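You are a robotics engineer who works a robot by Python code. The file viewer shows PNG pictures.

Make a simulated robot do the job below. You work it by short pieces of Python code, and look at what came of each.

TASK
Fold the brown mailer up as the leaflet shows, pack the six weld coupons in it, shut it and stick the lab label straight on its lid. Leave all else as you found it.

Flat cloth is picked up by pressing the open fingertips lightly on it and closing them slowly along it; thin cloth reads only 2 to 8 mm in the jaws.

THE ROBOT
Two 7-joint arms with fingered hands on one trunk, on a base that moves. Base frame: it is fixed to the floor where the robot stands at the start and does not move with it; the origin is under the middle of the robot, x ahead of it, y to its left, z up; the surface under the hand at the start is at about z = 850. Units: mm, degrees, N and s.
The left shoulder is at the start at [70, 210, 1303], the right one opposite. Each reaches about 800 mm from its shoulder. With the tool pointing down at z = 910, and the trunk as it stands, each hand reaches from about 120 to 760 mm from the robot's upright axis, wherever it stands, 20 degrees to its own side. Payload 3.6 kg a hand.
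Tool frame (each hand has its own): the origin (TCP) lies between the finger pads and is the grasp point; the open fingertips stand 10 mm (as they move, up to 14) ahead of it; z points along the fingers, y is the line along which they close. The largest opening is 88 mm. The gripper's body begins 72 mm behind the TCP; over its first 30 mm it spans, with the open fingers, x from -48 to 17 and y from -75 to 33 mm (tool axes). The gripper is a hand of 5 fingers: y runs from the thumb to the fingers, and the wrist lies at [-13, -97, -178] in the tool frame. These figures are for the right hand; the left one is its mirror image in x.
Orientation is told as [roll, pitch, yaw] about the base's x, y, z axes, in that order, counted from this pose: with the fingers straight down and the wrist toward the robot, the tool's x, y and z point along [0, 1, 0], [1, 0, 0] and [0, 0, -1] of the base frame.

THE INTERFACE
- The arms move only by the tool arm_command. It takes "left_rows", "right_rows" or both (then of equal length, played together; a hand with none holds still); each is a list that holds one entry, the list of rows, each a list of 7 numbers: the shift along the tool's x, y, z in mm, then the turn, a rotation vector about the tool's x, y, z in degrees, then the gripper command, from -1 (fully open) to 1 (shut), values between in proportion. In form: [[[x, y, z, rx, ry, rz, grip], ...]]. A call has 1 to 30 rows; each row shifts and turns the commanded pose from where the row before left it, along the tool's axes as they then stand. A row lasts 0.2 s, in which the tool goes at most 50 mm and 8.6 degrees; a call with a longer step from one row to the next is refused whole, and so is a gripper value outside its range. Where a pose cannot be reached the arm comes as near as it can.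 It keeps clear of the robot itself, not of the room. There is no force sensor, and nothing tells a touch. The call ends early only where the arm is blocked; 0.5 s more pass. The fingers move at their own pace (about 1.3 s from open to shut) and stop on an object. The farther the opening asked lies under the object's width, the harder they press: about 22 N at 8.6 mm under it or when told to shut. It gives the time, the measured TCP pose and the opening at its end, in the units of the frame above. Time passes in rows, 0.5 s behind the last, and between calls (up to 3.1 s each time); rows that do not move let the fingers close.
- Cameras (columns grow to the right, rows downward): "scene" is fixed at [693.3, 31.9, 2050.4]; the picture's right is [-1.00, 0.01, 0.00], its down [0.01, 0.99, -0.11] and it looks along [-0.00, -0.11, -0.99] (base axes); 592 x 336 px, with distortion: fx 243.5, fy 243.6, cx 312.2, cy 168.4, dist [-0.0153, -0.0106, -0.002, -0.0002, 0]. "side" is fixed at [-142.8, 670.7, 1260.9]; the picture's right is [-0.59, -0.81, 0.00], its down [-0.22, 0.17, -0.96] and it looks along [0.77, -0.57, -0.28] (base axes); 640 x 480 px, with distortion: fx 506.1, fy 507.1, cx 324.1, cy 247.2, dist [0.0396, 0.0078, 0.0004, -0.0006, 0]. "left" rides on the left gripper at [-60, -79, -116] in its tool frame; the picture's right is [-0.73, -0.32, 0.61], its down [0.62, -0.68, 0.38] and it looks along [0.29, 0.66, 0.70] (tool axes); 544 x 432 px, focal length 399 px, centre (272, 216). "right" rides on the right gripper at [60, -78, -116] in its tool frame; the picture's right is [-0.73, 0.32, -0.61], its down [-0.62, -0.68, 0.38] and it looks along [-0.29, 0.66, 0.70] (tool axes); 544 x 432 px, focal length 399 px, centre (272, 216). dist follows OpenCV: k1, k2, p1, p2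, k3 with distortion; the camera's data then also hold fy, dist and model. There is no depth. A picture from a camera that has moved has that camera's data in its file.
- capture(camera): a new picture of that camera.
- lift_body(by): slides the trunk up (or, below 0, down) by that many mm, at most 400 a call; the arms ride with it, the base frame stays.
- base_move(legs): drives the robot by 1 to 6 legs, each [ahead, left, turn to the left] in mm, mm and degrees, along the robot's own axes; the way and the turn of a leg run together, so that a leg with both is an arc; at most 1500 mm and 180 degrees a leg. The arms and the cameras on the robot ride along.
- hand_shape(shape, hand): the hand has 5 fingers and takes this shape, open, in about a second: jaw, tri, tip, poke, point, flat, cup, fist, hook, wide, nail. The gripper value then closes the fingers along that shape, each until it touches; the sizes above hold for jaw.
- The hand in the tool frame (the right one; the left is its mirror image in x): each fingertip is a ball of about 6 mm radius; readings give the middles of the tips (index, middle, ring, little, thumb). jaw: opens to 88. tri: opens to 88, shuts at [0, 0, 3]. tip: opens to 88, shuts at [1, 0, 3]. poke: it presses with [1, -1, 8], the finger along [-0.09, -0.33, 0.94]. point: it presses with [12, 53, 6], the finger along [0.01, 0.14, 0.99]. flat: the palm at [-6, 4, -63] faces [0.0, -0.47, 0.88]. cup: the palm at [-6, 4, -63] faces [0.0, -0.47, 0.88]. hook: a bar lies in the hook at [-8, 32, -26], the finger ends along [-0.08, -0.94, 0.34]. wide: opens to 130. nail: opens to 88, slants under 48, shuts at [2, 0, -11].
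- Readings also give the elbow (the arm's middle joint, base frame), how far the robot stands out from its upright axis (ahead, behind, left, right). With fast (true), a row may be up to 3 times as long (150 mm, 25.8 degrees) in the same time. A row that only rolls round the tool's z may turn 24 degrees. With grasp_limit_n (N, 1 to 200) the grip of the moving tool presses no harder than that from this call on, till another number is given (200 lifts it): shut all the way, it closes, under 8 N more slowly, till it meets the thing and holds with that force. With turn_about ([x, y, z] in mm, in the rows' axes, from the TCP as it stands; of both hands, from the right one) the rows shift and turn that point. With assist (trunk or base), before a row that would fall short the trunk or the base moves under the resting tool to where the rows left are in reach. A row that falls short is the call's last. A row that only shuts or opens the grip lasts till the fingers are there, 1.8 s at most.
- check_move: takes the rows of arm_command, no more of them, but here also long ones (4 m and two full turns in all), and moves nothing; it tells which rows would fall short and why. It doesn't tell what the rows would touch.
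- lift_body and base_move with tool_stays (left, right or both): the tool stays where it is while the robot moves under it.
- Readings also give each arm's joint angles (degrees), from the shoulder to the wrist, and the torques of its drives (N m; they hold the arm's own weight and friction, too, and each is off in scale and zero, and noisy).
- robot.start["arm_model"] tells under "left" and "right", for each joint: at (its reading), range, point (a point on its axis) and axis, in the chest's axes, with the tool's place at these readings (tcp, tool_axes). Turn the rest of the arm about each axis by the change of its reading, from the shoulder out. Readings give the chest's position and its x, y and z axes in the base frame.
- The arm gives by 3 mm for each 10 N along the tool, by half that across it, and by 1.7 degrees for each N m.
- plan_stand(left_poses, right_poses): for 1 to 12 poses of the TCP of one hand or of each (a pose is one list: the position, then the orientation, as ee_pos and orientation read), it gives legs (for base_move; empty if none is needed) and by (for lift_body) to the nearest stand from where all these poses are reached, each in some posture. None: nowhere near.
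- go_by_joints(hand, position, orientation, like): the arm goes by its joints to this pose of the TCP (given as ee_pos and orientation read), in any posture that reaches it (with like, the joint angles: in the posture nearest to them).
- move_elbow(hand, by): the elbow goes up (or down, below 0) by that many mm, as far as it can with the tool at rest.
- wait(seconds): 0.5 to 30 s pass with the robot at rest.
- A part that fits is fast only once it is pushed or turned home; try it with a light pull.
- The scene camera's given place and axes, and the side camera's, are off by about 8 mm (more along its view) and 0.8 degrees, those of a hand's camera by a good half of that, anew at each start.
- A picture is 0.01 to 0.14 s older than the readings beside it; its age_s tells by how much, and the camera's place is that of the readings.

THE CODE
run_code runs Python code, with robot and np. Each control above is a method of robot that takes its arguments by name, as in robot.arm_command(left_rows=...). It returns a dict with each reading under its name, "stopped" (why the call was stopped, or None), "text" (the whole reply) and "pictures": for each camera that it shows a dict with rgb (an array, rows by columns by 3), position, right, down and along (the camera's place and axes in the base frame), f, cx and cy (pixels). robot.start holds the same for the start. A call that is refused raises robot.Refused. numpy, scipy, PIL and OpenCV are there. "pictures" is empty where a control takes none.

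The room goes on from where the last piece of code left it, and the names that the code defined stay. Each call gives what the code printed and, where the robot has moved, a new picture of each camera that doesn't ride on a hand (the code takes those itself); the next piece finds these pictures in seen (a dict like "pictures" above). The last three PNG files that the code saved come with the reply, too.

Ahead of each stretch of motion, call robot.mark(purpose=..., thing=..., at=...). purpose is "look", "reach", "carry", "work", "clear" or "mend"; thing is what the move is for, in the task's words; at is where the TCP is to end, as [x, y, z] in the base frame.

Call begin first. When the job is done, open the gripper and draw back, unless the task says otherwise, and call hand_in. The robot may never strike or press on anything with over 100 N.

Request:
begin()

```text
The code runs in /workdir/runs/start0.
t: 0.0
left_ee_pos: [567.2, 33.6, 1086.6]
left_orientation: [0.1, 0.1, 0.1]
left_opening: 87.7
left_shape: jaw
left_fingertips: [[-4.8, 49.0, 1.8], [8.4, 50.0, 2.6], [23.0, 50.1, 0.0], [36.4, 48.0, -16.3], [0.1, -49.4, 0.7]]
left_joint angles: [82.0, 25.8, -86.5, 99.4, 47.2, -81.0, 75.8]
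left_joint torques: [15.68, 1.0, 6.38, -0.31, -0.46, 0.06, 0.12]
left_elbow: [357.2, 319.4, 1265.4]
right_ee_pos: [401.1, -382.8, 1149.1]
right_orientation: [0.0, 0.0, 0.1]
right_opening: 87.9
right_shape: jaw
right_fingertips: [[5.5, 48.3, 2.6], [-9.0, 50.2, 2.7], [-23.2, 50.2, 0.9], [-35.3, 48.2, -16.1], [-0.1, -50.4, 1.3]]
right_joint angles: [-2.0, 144.8, -29.7, 132.1, 58.7, -5.1, 76.9]
right_joint torques: [5.29, 7.68, 2.75, -2.37, -0.01, 0.16, -0.01]
right_elbow: [106.2, -397.5, 1544.7]
trunk travel left (down, up): [-838.0, 102.0]
robot x, y, heading: [-2.1, -0.8, -0.2]
stands out: [632.0, 267.0, 377.0, 473.0]
chest position: [4.5, -1.3, 1301.2]
chest axes: [[1.0, 0.0, -0.0025], [0.0, 1.0, 0.0009], [0.0025, -0.0009, 1.0]]
at 0 s; pictures: scene, side
```

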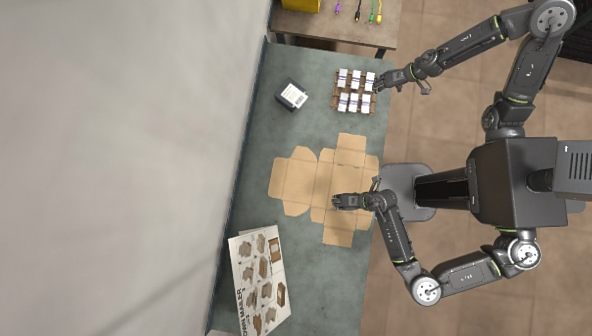

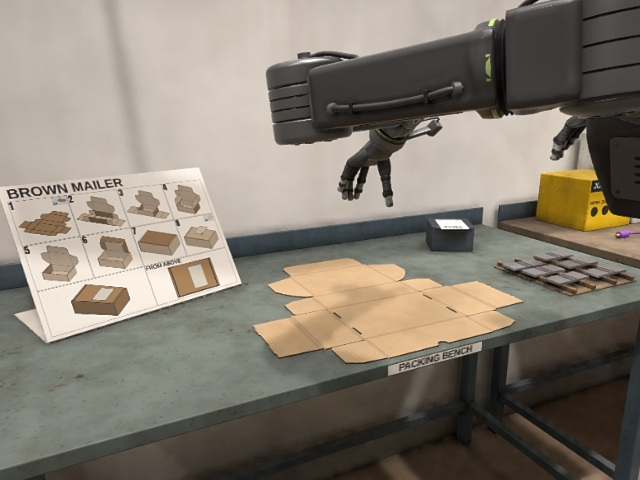

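```python
from PIL import Image
import cv2, json
print(robot.start.keys())
print(robot.start["arm_model"])
P={}
for c in ["scene","side","left","right"]:
    r=robot.capture(camera=c); P[c]=r["pictures"][c]
    print(c,{k:v for k,v in P[c].items() if k!='rgb'})
def save(img,name,box=None,s=1):
    im=Image.fromarray(img)
    if box: im=im.crop(box)
    im=im.resize((int(im.width*s),int(im.height*s)),Image.LANCZOS); im.save(name)
save(P['side']['rgb'],'a.png',(0,155,250,350),5)
save(P['left']['rgb'],'b.png',None,2)
save(P['right']['rgb'],'c.png',None,2)
```

```text
dict_keys(['stopped', 'text', 't', 'left_ee_pos', 'left_orientation', 'left_opening', 'left_shape', 'left_fingertips', 'left_joint angles', 'left_joint torques', 'left_elbow', 'right_ee_pos', 'right_orientation', 'right_opening', 'right_shape', 'right_fingertips', 'right_joint angles', 'right_joint torques', 'right_elbow', 'trunk travel left (down, up)', 'robot x, y, heading', 'stands out', 'chest position', 'chest axes', 'pictures', 'arm_model'])
{'left': {'at': [82.04, 25.8, -86.48, 99.36, 47.16, -81.02, 75.84], 'range': [[-66.0, 170.0], [-23.0, 147.0], [-147.0, 147.0], [2.0, 144.0], [-164.0, 164.0], [-81.0, 81.0], [-172.0, 172.0]], 'point': [[66.8, 143.5, 0.2], [66.8, 211.5, 0.1], [148.9, 251.5, -11.2], [353.2, 318.8, -37.5], [407.7, 237.8, -38.9], [464.7, 48.2, -34.5], [498.0, 48.2, -78.3]], 'axis': [[0.0, -1.0, 0.0009], [0.1361, 0.0009, 0.9907], [-0.8919, -0.4352, 0.1229], [-0.1093, -0.0562, -0.9924], [-0.2879, 0.9574, -0.0225], [-0.7719, -0.2459, -0.5862], [-0.6048, 0.0, 0.7964]], 'slides': [False, False, False, False, False, False, False], 'tcp': [562.2, 35.6, -211.9], 'tool_axes': [[-0.001, 1.0, -0.0008], [1.0, 0.001, 0.0037], [0.0037, -0.0008, -1.0]]}, 'right': {'at': [-2.05, 144.84, -29.68, 132.08, 58.71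, -5.06, 76.85], 'range': [[-66.0, 170.0], [-23.0, 147.0], [-147.0, 147.0], [2.0, 144.0], [-164.0, 164.0], [-81.0, 81.0], [-172.0, 172.0]], 'point': [[66.8, -141.2, 0.4], [66.8, -209.1, 0.5], [69.3, -262.0, 75.7], [100.1, -397.3, 242.2], [175.2, -409.8, 181.0], [297.8, -393.0, 26.4], [331.1, -393.0, -17.3]], 'axis': [[0.0, -1.0, 0.0009], [-0.9994, 0.0, 0.0332], [0.0272, -0.5751, 0.8177], [0.5115, 0.7108, 0.4829], [0.6193, 0.0847, -0.7806], [0.7747, -0.2276, 0.5899], [0.6056, -0.0011, -0.7958]], 'slides': [False, False, False, False, False, False, False], 'tcp': [395.5, -380.6, -150.9], 'tool_axes': [[0.0008, 1.0, -0.0008], [1.0, -0.0008, 0.0048], [0.0048, -0.0008, -1.0]]}}
scene {'position': array([ 693.3,   31.9, 2050.4]), 'right': array([-0.9999,  0.0138,  0.    ]), 'down': array([ 0.0137,  0.9937, -0.1116]), 'along': array([-0.0015, -0.1116, -0.9938]), 'f': 243.5, 'cx': 312.2, 'cy': 168.4, 'fy': 243.6, 'dist': array([-0.0153, -0.0106, -0.002 , -0.0002,  0.    ]), 'model': 'radial', 'age_s': 0.082}
side {'position': array([-142.8,  670.7, 1260.9]), 'right': array([-0.5929, -0.8052,  0.    ]), 'down': array([-0.2242,  0.1651, -0.9604]), 'along': array([ 0.7734, -0.5695, -0.2785]), 'f': 506.1, 'cx': 324.1, 'cy': 247.2, 'fy': 507.1, 'dist': array([ 0.0396,  0.0078,  0.0004, -0.0006,  0.    ]), 'model': 'radial', 'age_s': 0.046}
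left {'position': array([ 487.1,  -26.9, 1204.1]), 'right': array([-0.3224, -0.7253, -0.6084]), 'down': array([-0.6829,  0.6232, -0.3811]), 'along': array([ 0.6555,  0.2926, -0.6962]), 'f': 399.1, 'cx': 272.0, 'cy': 216.0, 'age_s': 0.024}
right {'position': array([ 323.8, -320.7, 1265.2]), 'right': array([ 0.3227, -0.7274,  0.6054]), 'down': array([-0.6824, -0.6221, -0.3836]), 'along': array([ 0.6558, -0.2894, -0.6973]), 'f': 399.1, 'cx': 272.0, 'cy': 216.0, 'age_s': 0.044}
at 0 s; pictures: a.png, b.png, c.png
```

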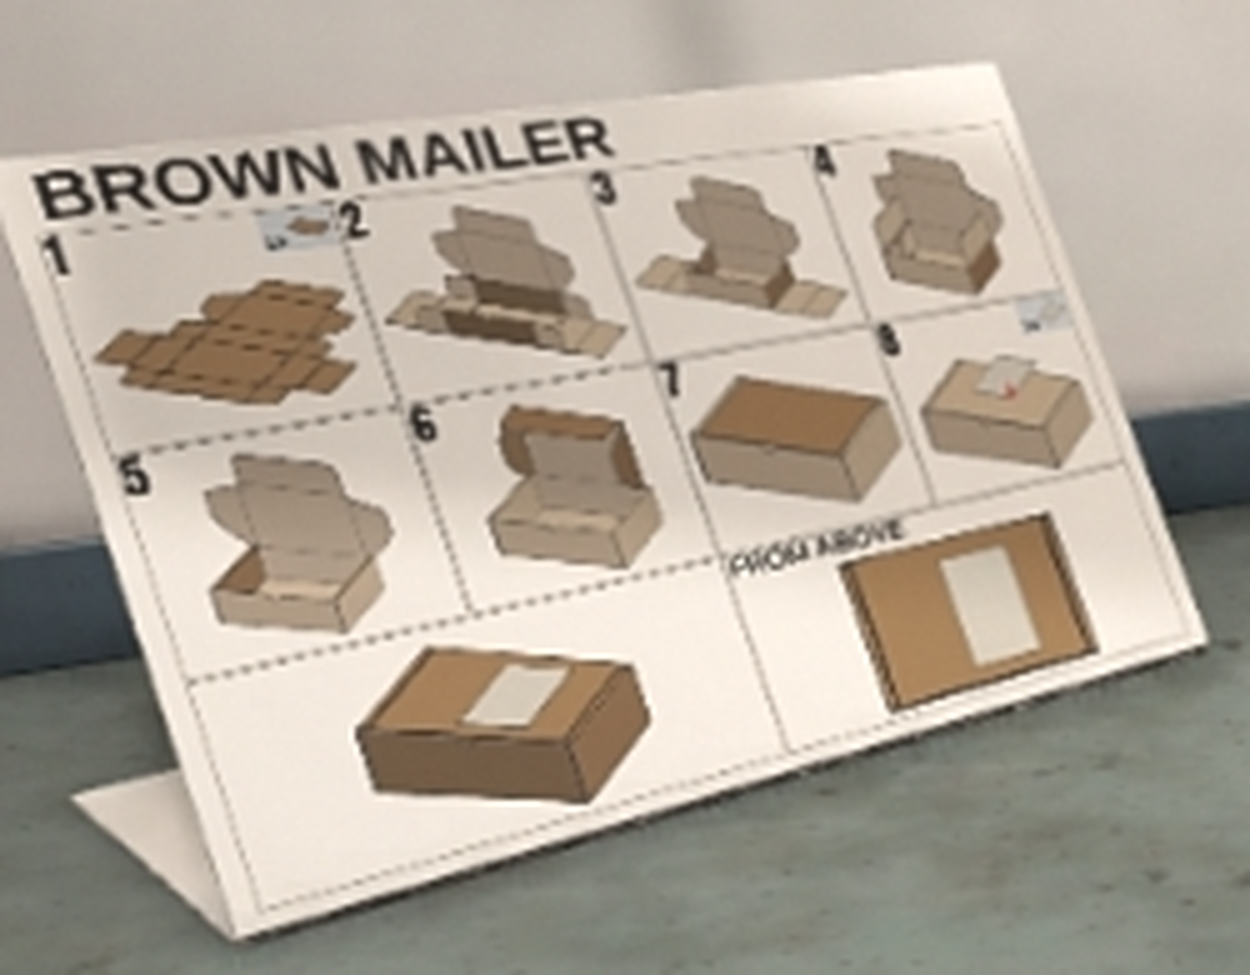

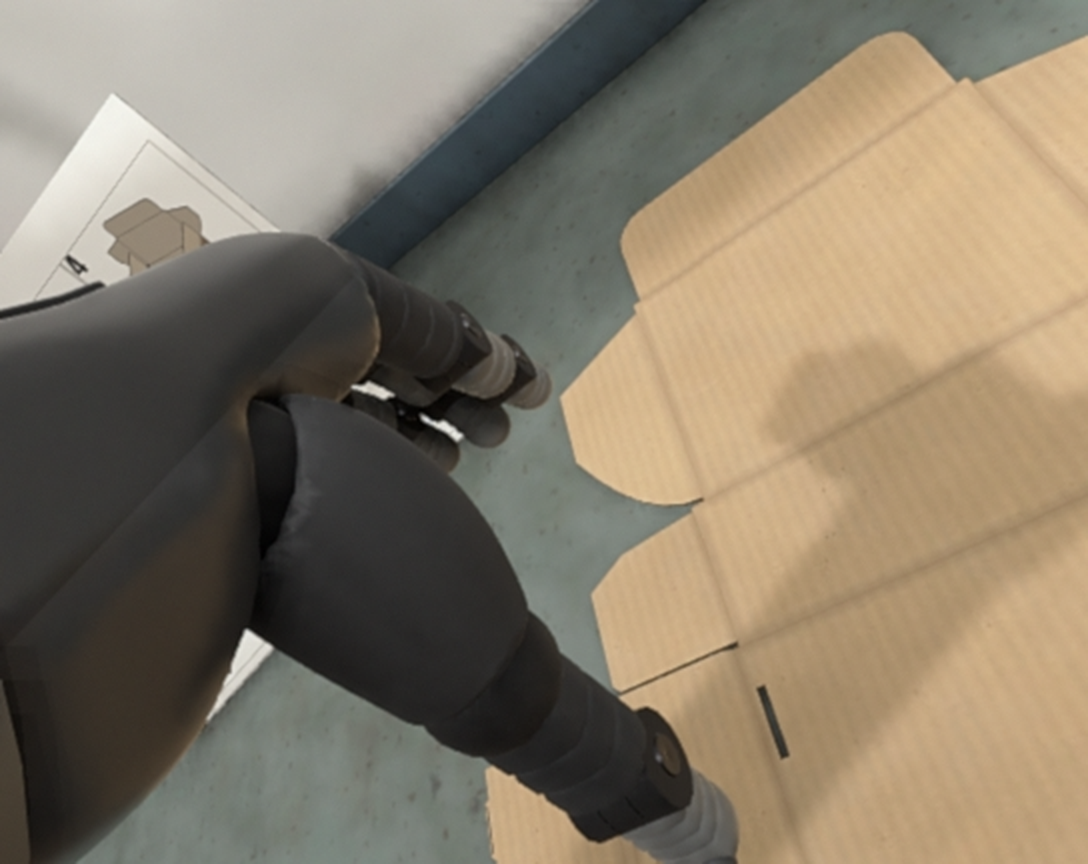

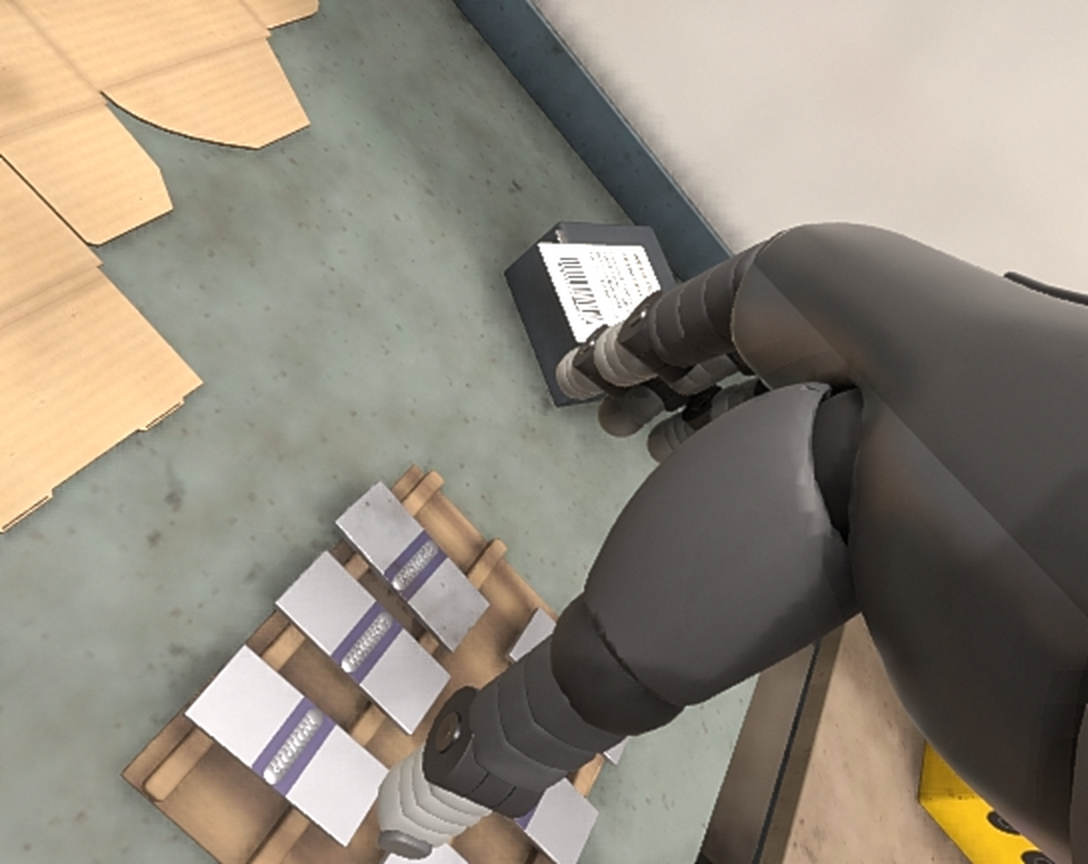

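```python
def cap(c,n=1):
    ps=[robot.capture(camera=c)["pictures"][c] for i in range(n)]
    p=dict(ps[-1]); p['rgb']=np.mean([q['rgb'].astype(float) for q in ps],0).round().astype(np.uint8); return p
def Kd(p):
    K=np.array([[p['f'],0,p['cx']],[0,p.get('fy',p['f']),p['cy']],[0,0,1.]]); d=np.array(p.get('dist',np.zeros(5)),float); return K,d
def Rm(p):
    R=np.array([p['right'],p['down'],p['along']],float); u,s,v=np.linalg.svd(R); return u@v
def proj(p,X):
    X=np.asarray(X,float); sh=X.shape[:-1]; Y=(X.reshape(-1,3)-p['position'])@Rm(p).T
    K,d=Kd(p); x=Y[:,0]/Y[:,2]; y=Y[:,1]/Y[:,2]; r2=x*x+y*y
    k=1+d[0]*r2+d[1]*r2**2+d[4]*r2**3
    xd=x*k+2*d[2]*x*y+d[3]*(r2+2*x*x); yd=y*k+d[2]*(r2+2*y*y)+2*d[3]*x*y
    uv=np.stack([K[0,0]*xd+K[0,2],K[1,1]*yd+K[1,2]],-1); uv[Y[:,2]<=0]=-1e4
    return uv.reshape(*sh,2)
def ray(p,u,v):
    K,d=Kd(p); n=cv2.undistortPoints(np.array([[[u,v]]],float),K,d)[0,0]
    r=Rm(p).T@np.array([n[0],n[1],1]); return r/np.linalg.norm(r)
def onz(p,u,v,z):
    r=ray(p,u,v); return p['position']+r*(z-p['position'][2])/r[2]
from PIL import ImageDraw
def rect(p,x0,x1,y0,y1,z,s,name=None,grid=50):
    # up = +x, left = +y
    xs=x1-np.arange(int((x1-x0)*s))/s; ys=y1-np.arange(int((y1-y0)*s))/s
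    X,Y=np.meshgrid(xs,ys,indexing='ij'); uv=proj(p,np.stack([X,Y,np.full_like(X,z)],-1)).astype(np.float32)
    im=Image.fromarray(cv2.remap(p['rgb'],uv[...,0],uv[...,1],cv2.INTER_CUBIC))
    if grid:
        d=ImageDraw.Draw(im)
        for x in range(int(np.ceil(x0/grid))*grid,int(x1)+1,grid):
            d.text((2,(x1-x)*s),str(x),fill=(255,0,0))
            for y in range(int(np.ceil(y0/grid))*grid,int(y1)+1,grid):
                a,b=(y1-y)*s,(x1-x)*s; d.line([a-3,b,a+3,b],fill=(255,0,0)); d.line([a,b-3,a,b+3],fill=(255,0,0))
        for y in range(int(np.ceil(y0/grid))*grid,int(y1)+1,grid): d.text(((y1-y)*s,2),str(y),fill=(255,0,0))
    if name: im.save(name)
    return im
P0={c:cap(c,8) for c in ["scene","side","left","right"]}
rect(P0['scene'],350,1000,-650,450,850,1.3,'a.png')
rect(P0['side'],350,1000,-350,350,850,2,'b.png')
rect(P0['left'],500,1000,-250,250,850,2.5,'c.png')
```

```text
at 0 s; pictures: a.png, b.png, c.png
```

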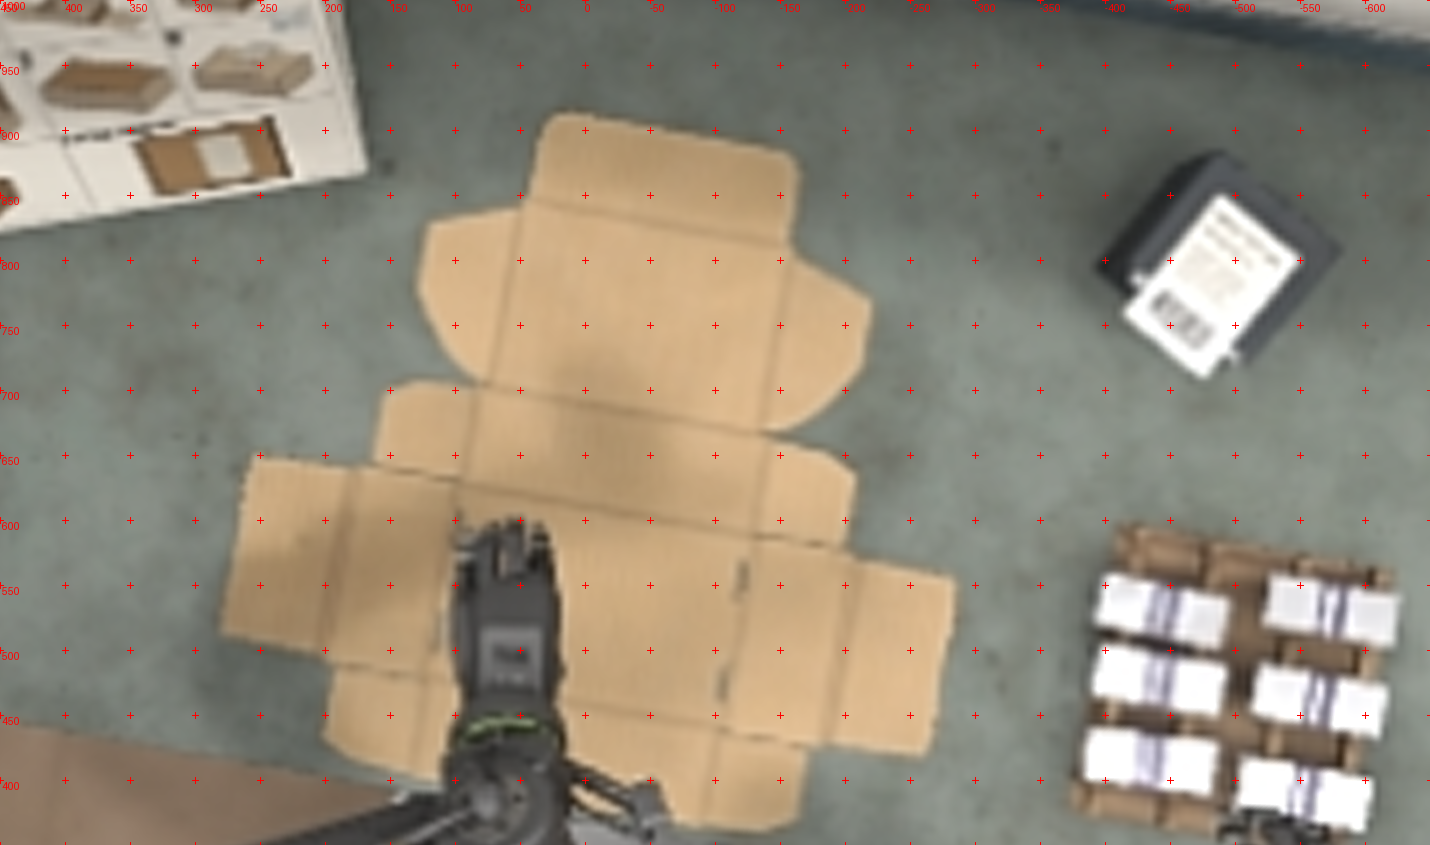

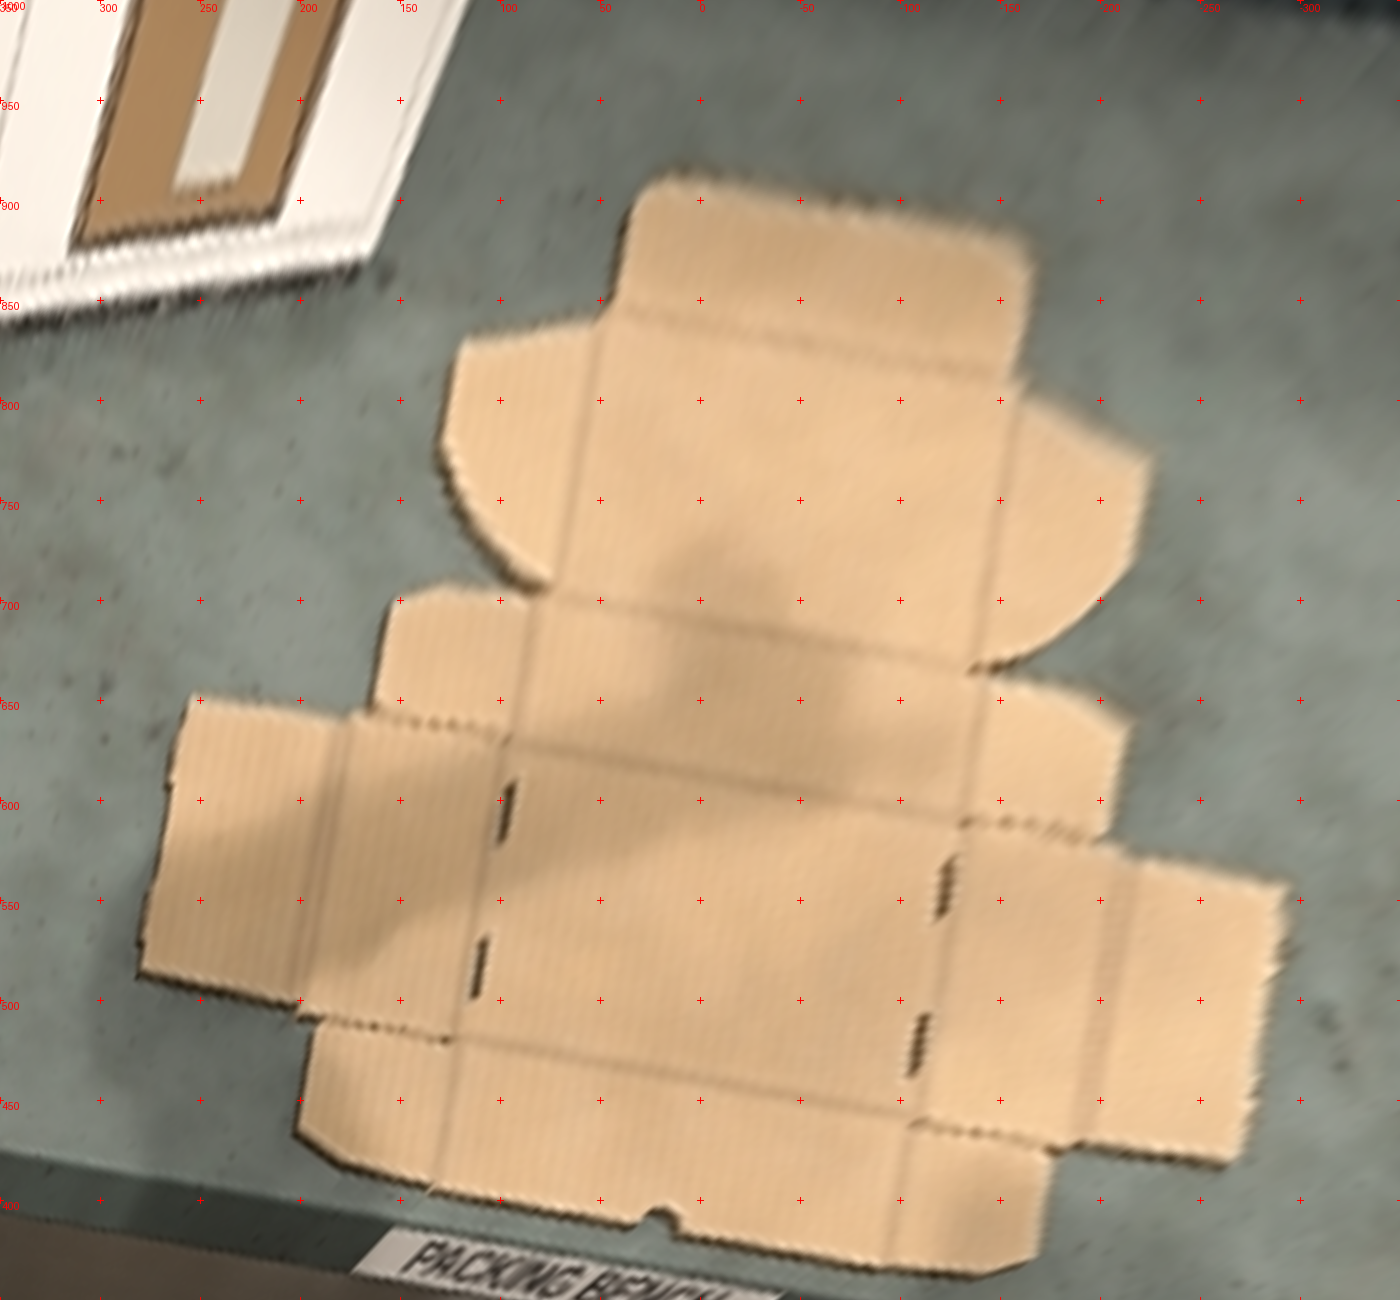

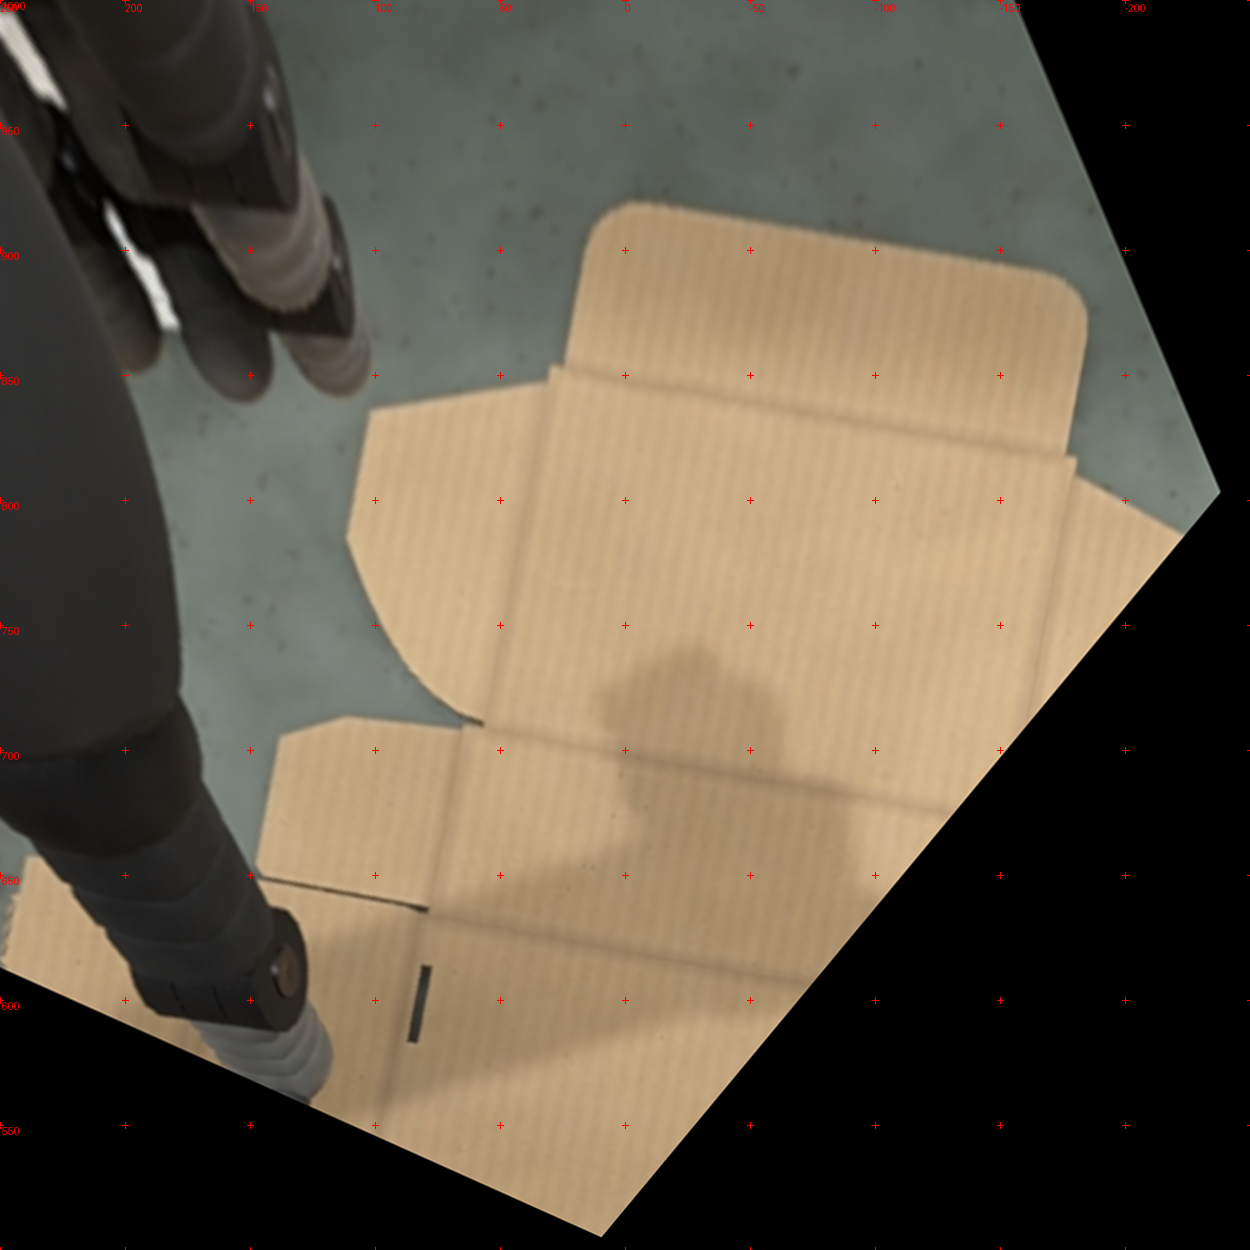

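```python
S=cap('side',24); P0['side']=S
def sharp(img,sig=1.0,a=1.0):
    f=img.astype(np.float32); return np.clip(f+a*(f-cv2.GaussianBlur(f,(0,0),sig)),0,255).astype(np.uint8)
src=np.float32([[-3,186.7],[199.3,167.3],[241.5,283.5],[47.5,342.5]])
dst=np.float32([[0,0],[1500,0],[1500,1060],[0,1060]])
H=cv2.getPerspectiveTransform(src,dst)
im=cv2.warpPerspective(sharp(S['rgb'],1,0.6),H,(1500,1060),flags=cv2.INTER_LANCZOS4)
Image.fromarray(im).save('a.png')
save(sharp(S['rgb'],1,.5),'b.png',(240,200,640,400),3.8)
save(P0['scene']['rgb'],'c.png',(215,40,415,336),4)
```

```text
at 0 s; pictures: a.png, b.png, c.png
```

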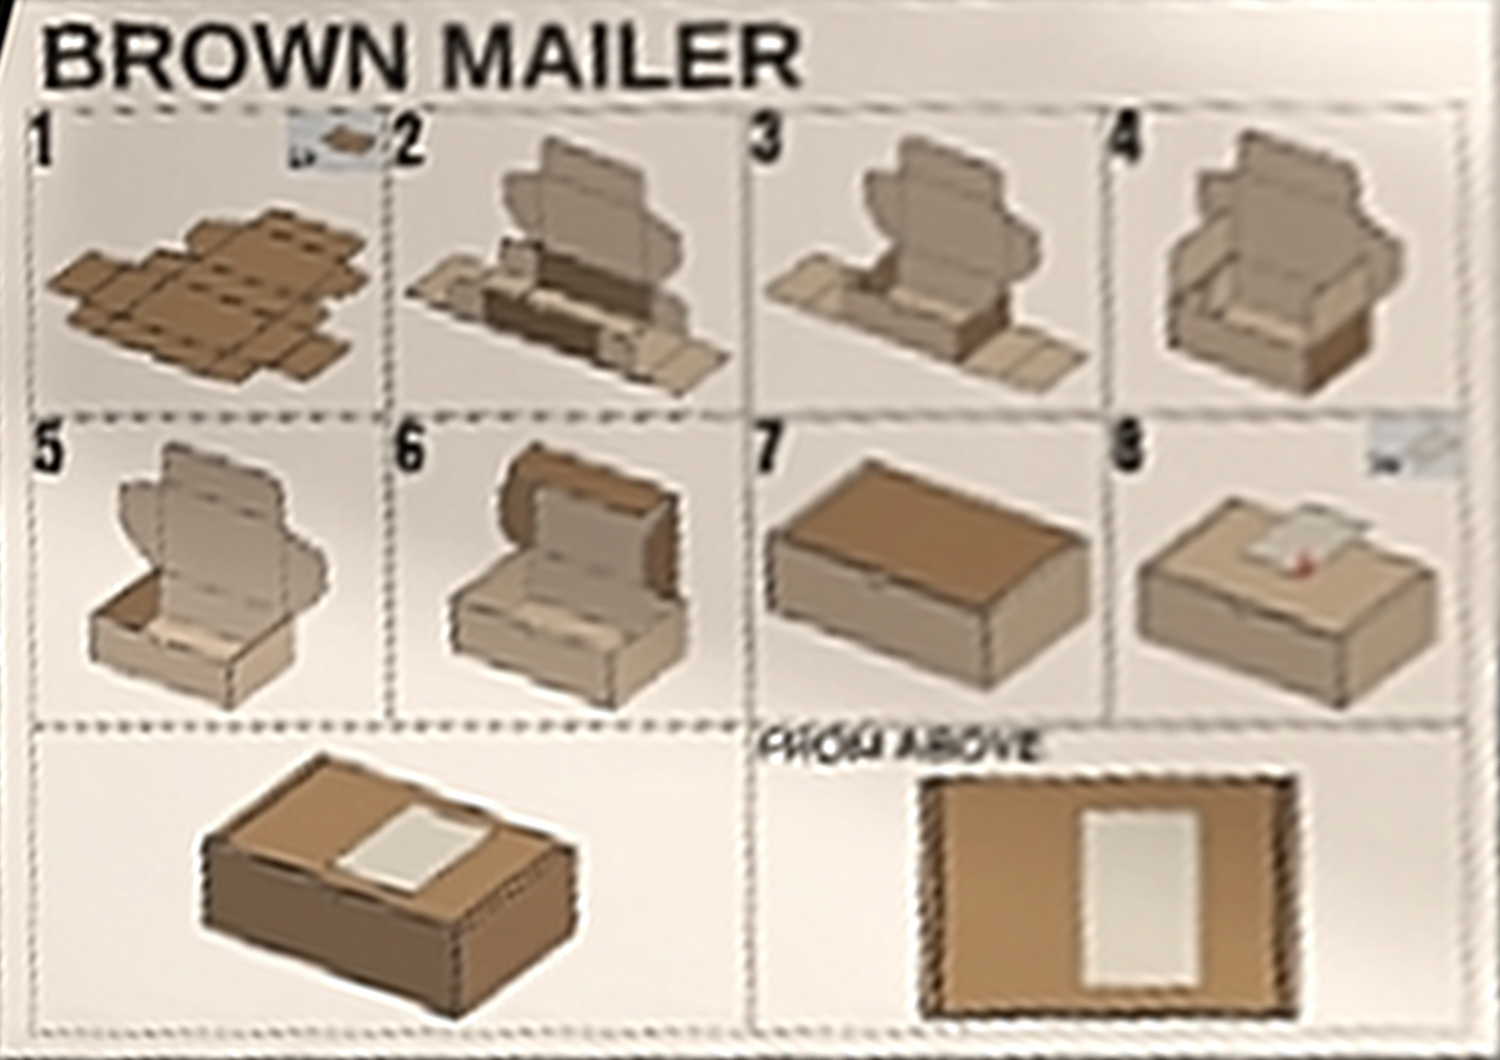

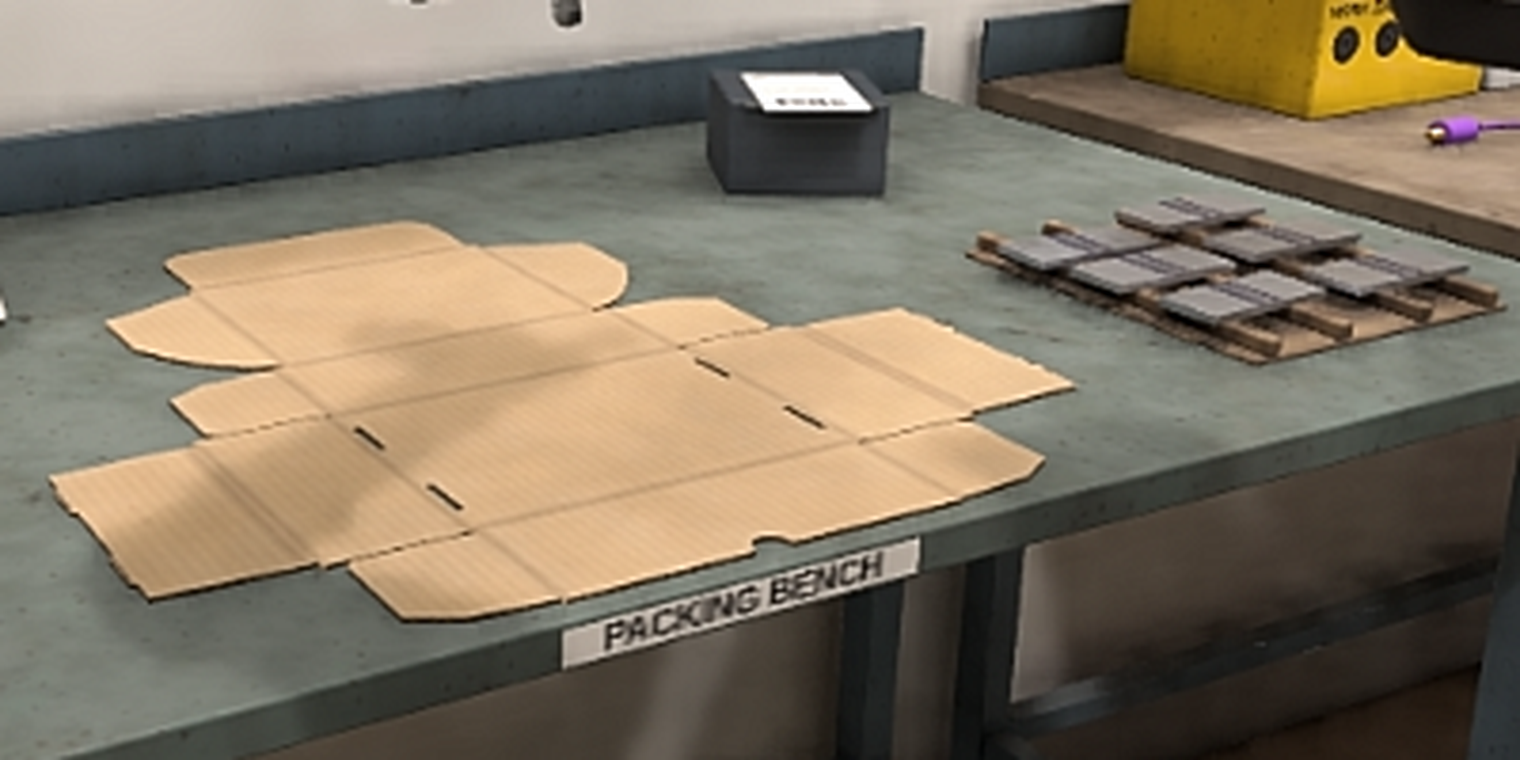

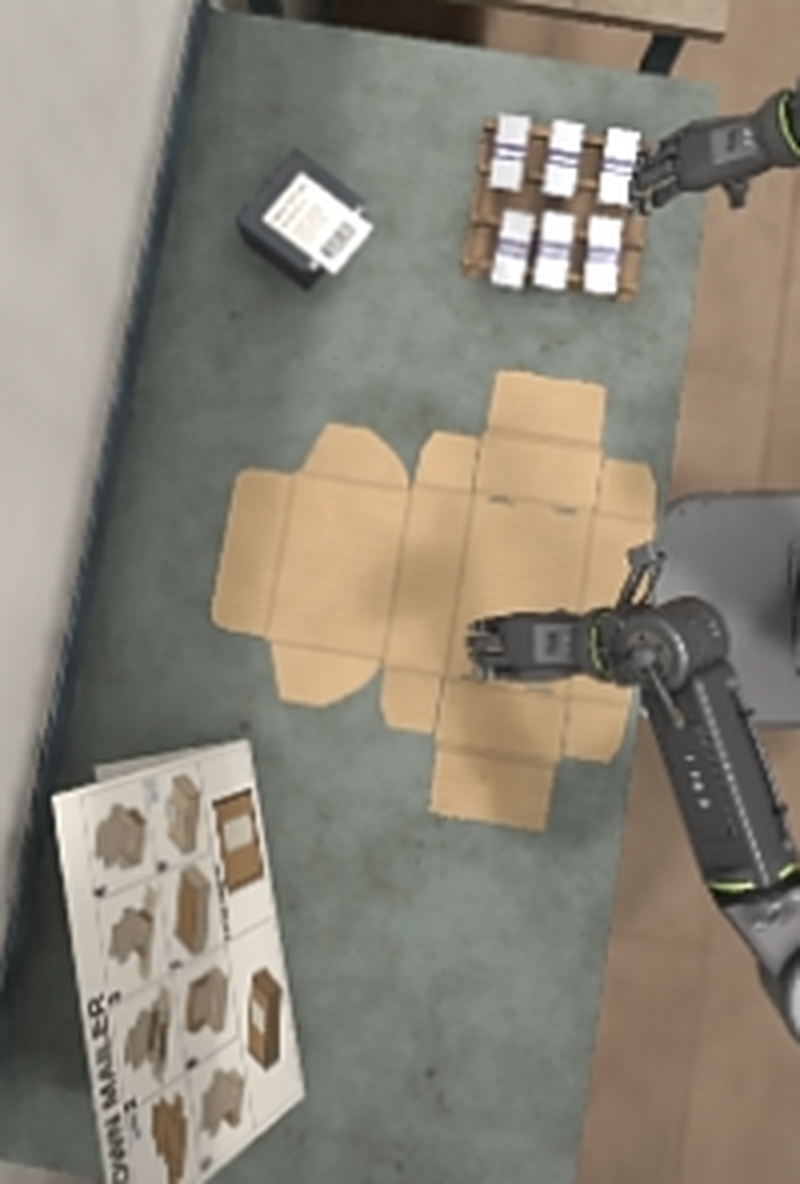

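```python
from scipy.spatial.transform import Rotation as Rot
def Rz(a): return Rot.from_euler('z',a,degrees=True).as_matrix()
def rectb(p,c,yaw,x0,x1,y0,y1,z,s,name=None,grid=20):
    xs=x1-np.arange(int((x1-x0)*s))/s; ys=y1-np.arange(int((y1-y0)*s))/s
    X,Y=np.meshgrid(xs,ys,indexing='ij'); W=np.stack([X,Y,np.zeros_like(X)],-1)@Rz(yaw).T+np.array([c[0],c[1],z])
    uv=proj(p,W).astype(np.float32)
    im=Image.fromarray(cv2.remap(p['rgb'],uv[...,0],uv[...,1],cv2.INTER_CUBIC))
    if grid:
        d=ImageDraw.Draw(im)
        for x in range(int(np.ceil(x0/grid))*grid,int(x1)+1,grid):
            d.text((2,(x1-x)*s),str(x),fill=(255,0,0))
            for y in range(int(np.ceil(y0/grid))*grid,int(y1)+1,grid):
                a,b=(y1-y)*s,(x1-x)*s; d.line([a-2,b,a+2,b],fill=(255,0,0)); d.line([a,b-2,a,b+2],fill=(255,0,0))
        for y in range(int(np.ceil(y0/grid))*grid,int(y1)+1,grid): d.text(((y1-y)*s,2),str(y),fill=(255,0,0))
    if name: im.save(name)
    return im
rectb(P0['left'],(540,-22),-9.5,0,380,-180,280,852,3,'a.png')
rectb(P0['right'],(535,-5),-9.5,-60,340,-320,-20,852,3,'b.png')
rectb(P0['side'],(535,-5),-9.5,-180,160,-300,300,852,2.5,'c.png')
```

```text
at 0 s; pictures: a.png, b.png, c.png
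```

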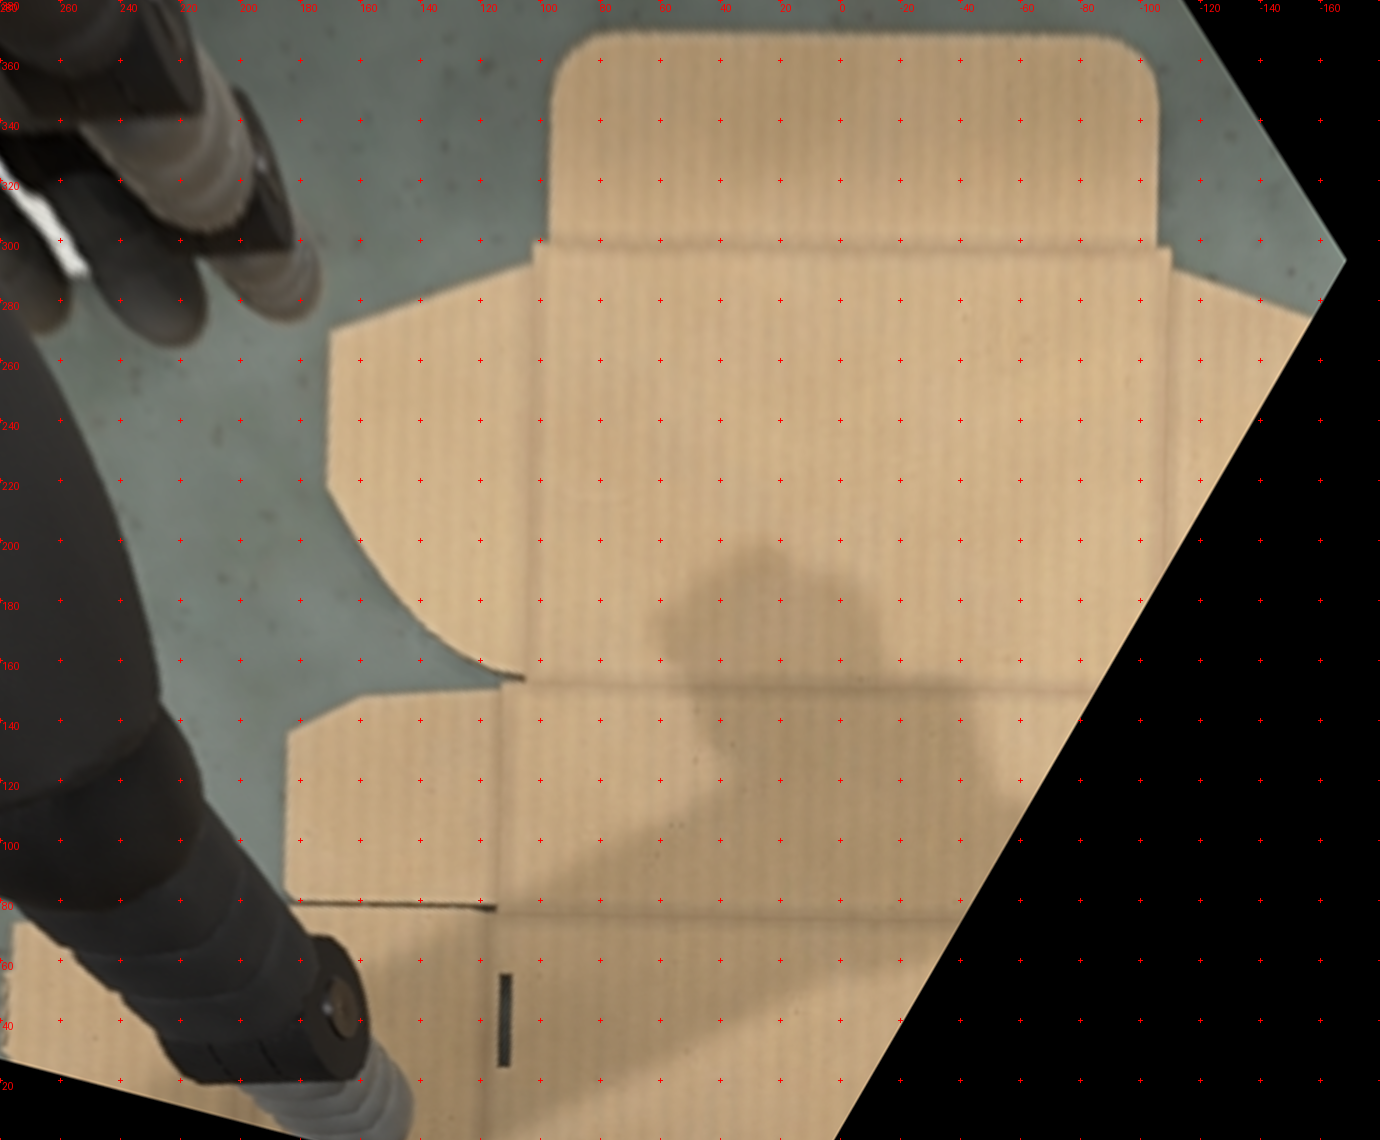

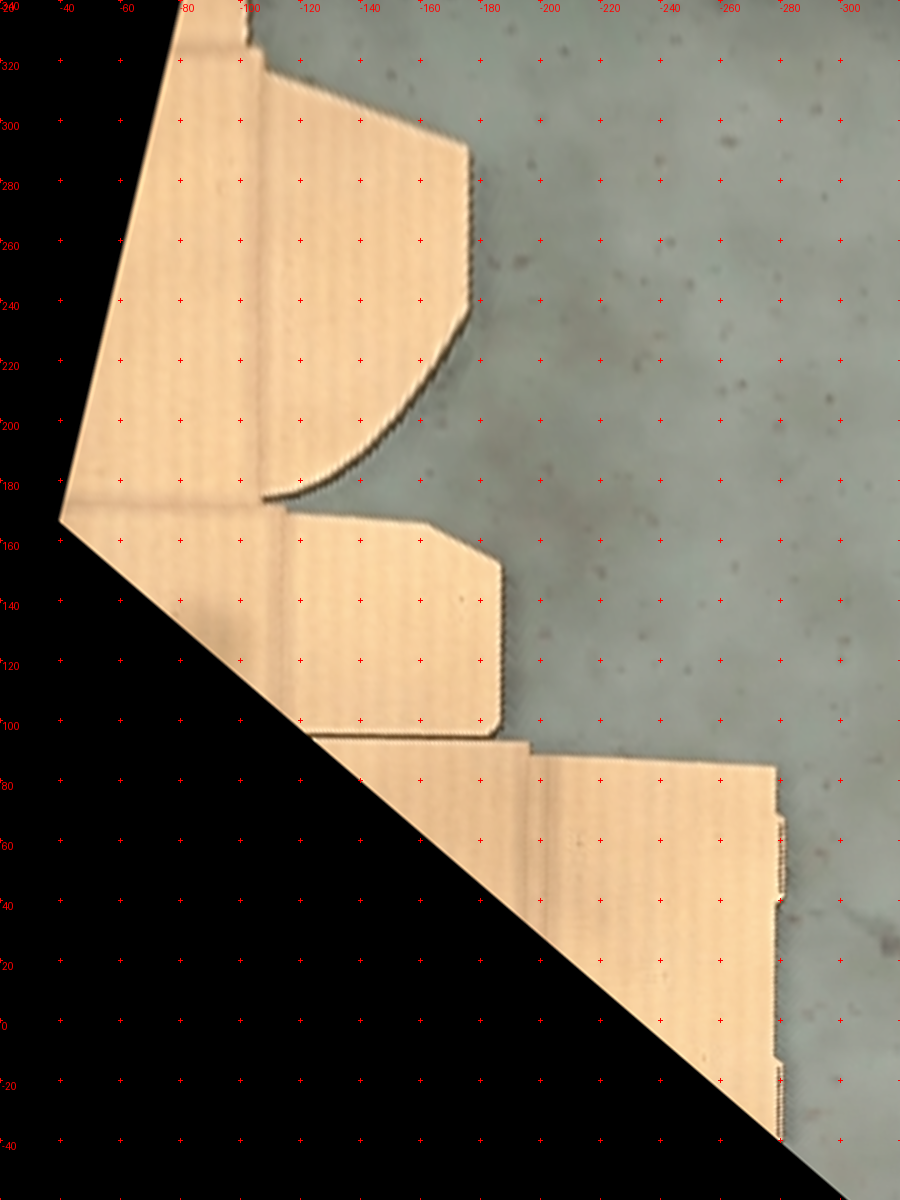

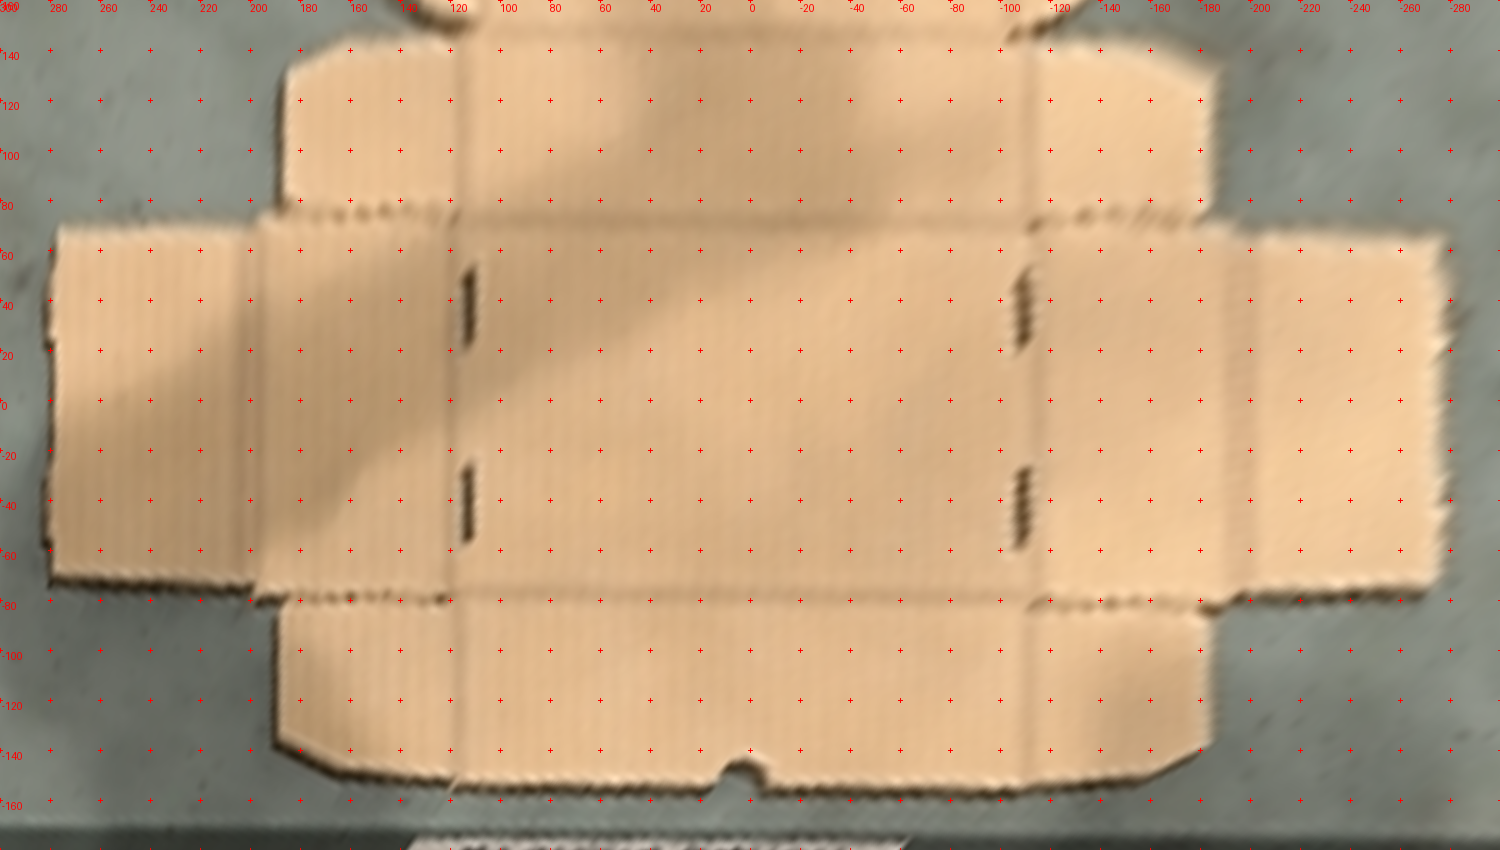

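```python
R0=np.array([[0,1,0],[1,0,0],[0,0,-1.]]).T
def ori2R(o): return Rot.from_euler('xyz',o,degrees=True).as_matrix()@R0
def R2ori(R): return Rot.from_matrix(R@R0.T).as_euler('xyz',degrees=True)
st=robot.capture(camera='scene')
print([k for k in st.keys()])
def tips(st,h): return np.array(st[h+'_ee_pos'])+np.array(st[h+'_fingertips'])@ori2R(st[h+'_orientation']).T
st0=robot.start
def crop_over(p,pts,box,s,rad=6):
    im=Image.fromarray(p['rgb']).crop(box); im=im.resize((int(im.width*s),int(im.height*s)),Image.BICUBIC); d=ImageDraw.Draw(im)
    for X in pts:
        u,v=proj(p,X); r=rad*p['f']/((X-p['position'])@p['along'])*s
        a,b=(u+.5-box[0])*s,(v+.5-box[1])*s; d.ellipse([a-r,b-r,a+r,b+r],outline=(255,0,0))
    return im
def hcat(ims,name):
    W=sum(i.width for i in ims);Hh=max(i.height for i in ims);o=Image.new('RGB',(W,Hh));x=0
    for i in ims:o.paste(i,(x,0));x+=i.width
    o.save(name)
T=np.vstack([tips(st0,'left'),tips(st0,'right')])
hcat([crop_over(P0['side'],T,(325,110,445,220),7),crop_over(P0['side'],T,(540,110,600,170),7)],'a.png')
hcat([crop_over(P0['scene'],T,(320,175,390,225),10),crop_over(P0['scene'],T,(362,55,432,105),10)],'b.png')
hcat([crop_over(P0['left'],T,(170,130,400,432),3),crop_over(P0['right'],T,(150,130,380,432),3)],'c.png')
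```

```text
['stopped', 'text', 'taken', 'pictures']
Traceback (most recent call last):
  File "code5", line 22, in <module>
    hcat([crop_over(P0['left'],T,(170,130,400,432),3),crop_over(P0['right'],T,(150,130,380,432),3)],'c.png')
          ~~~~~~~~~^^^^^^^^^^^^^^^^^^^^^^^^^^^^^^^^^^
  File "code5", line 13, in crop_over
    a,b=(u+.5-box[0])*s,(v+.5-box[1])*s; d.ellipse([a-r,b-r,a+r,b+r],outline=(255,0,0))
                                         ~~~~~~~~~^^^^^^^^^^^^^^^^^^^^^^^^^^^^^^^^^^^^^
ValueError: x1 must be greater than or equal to x0
at 0 s; pictures: a.png, b.png
```

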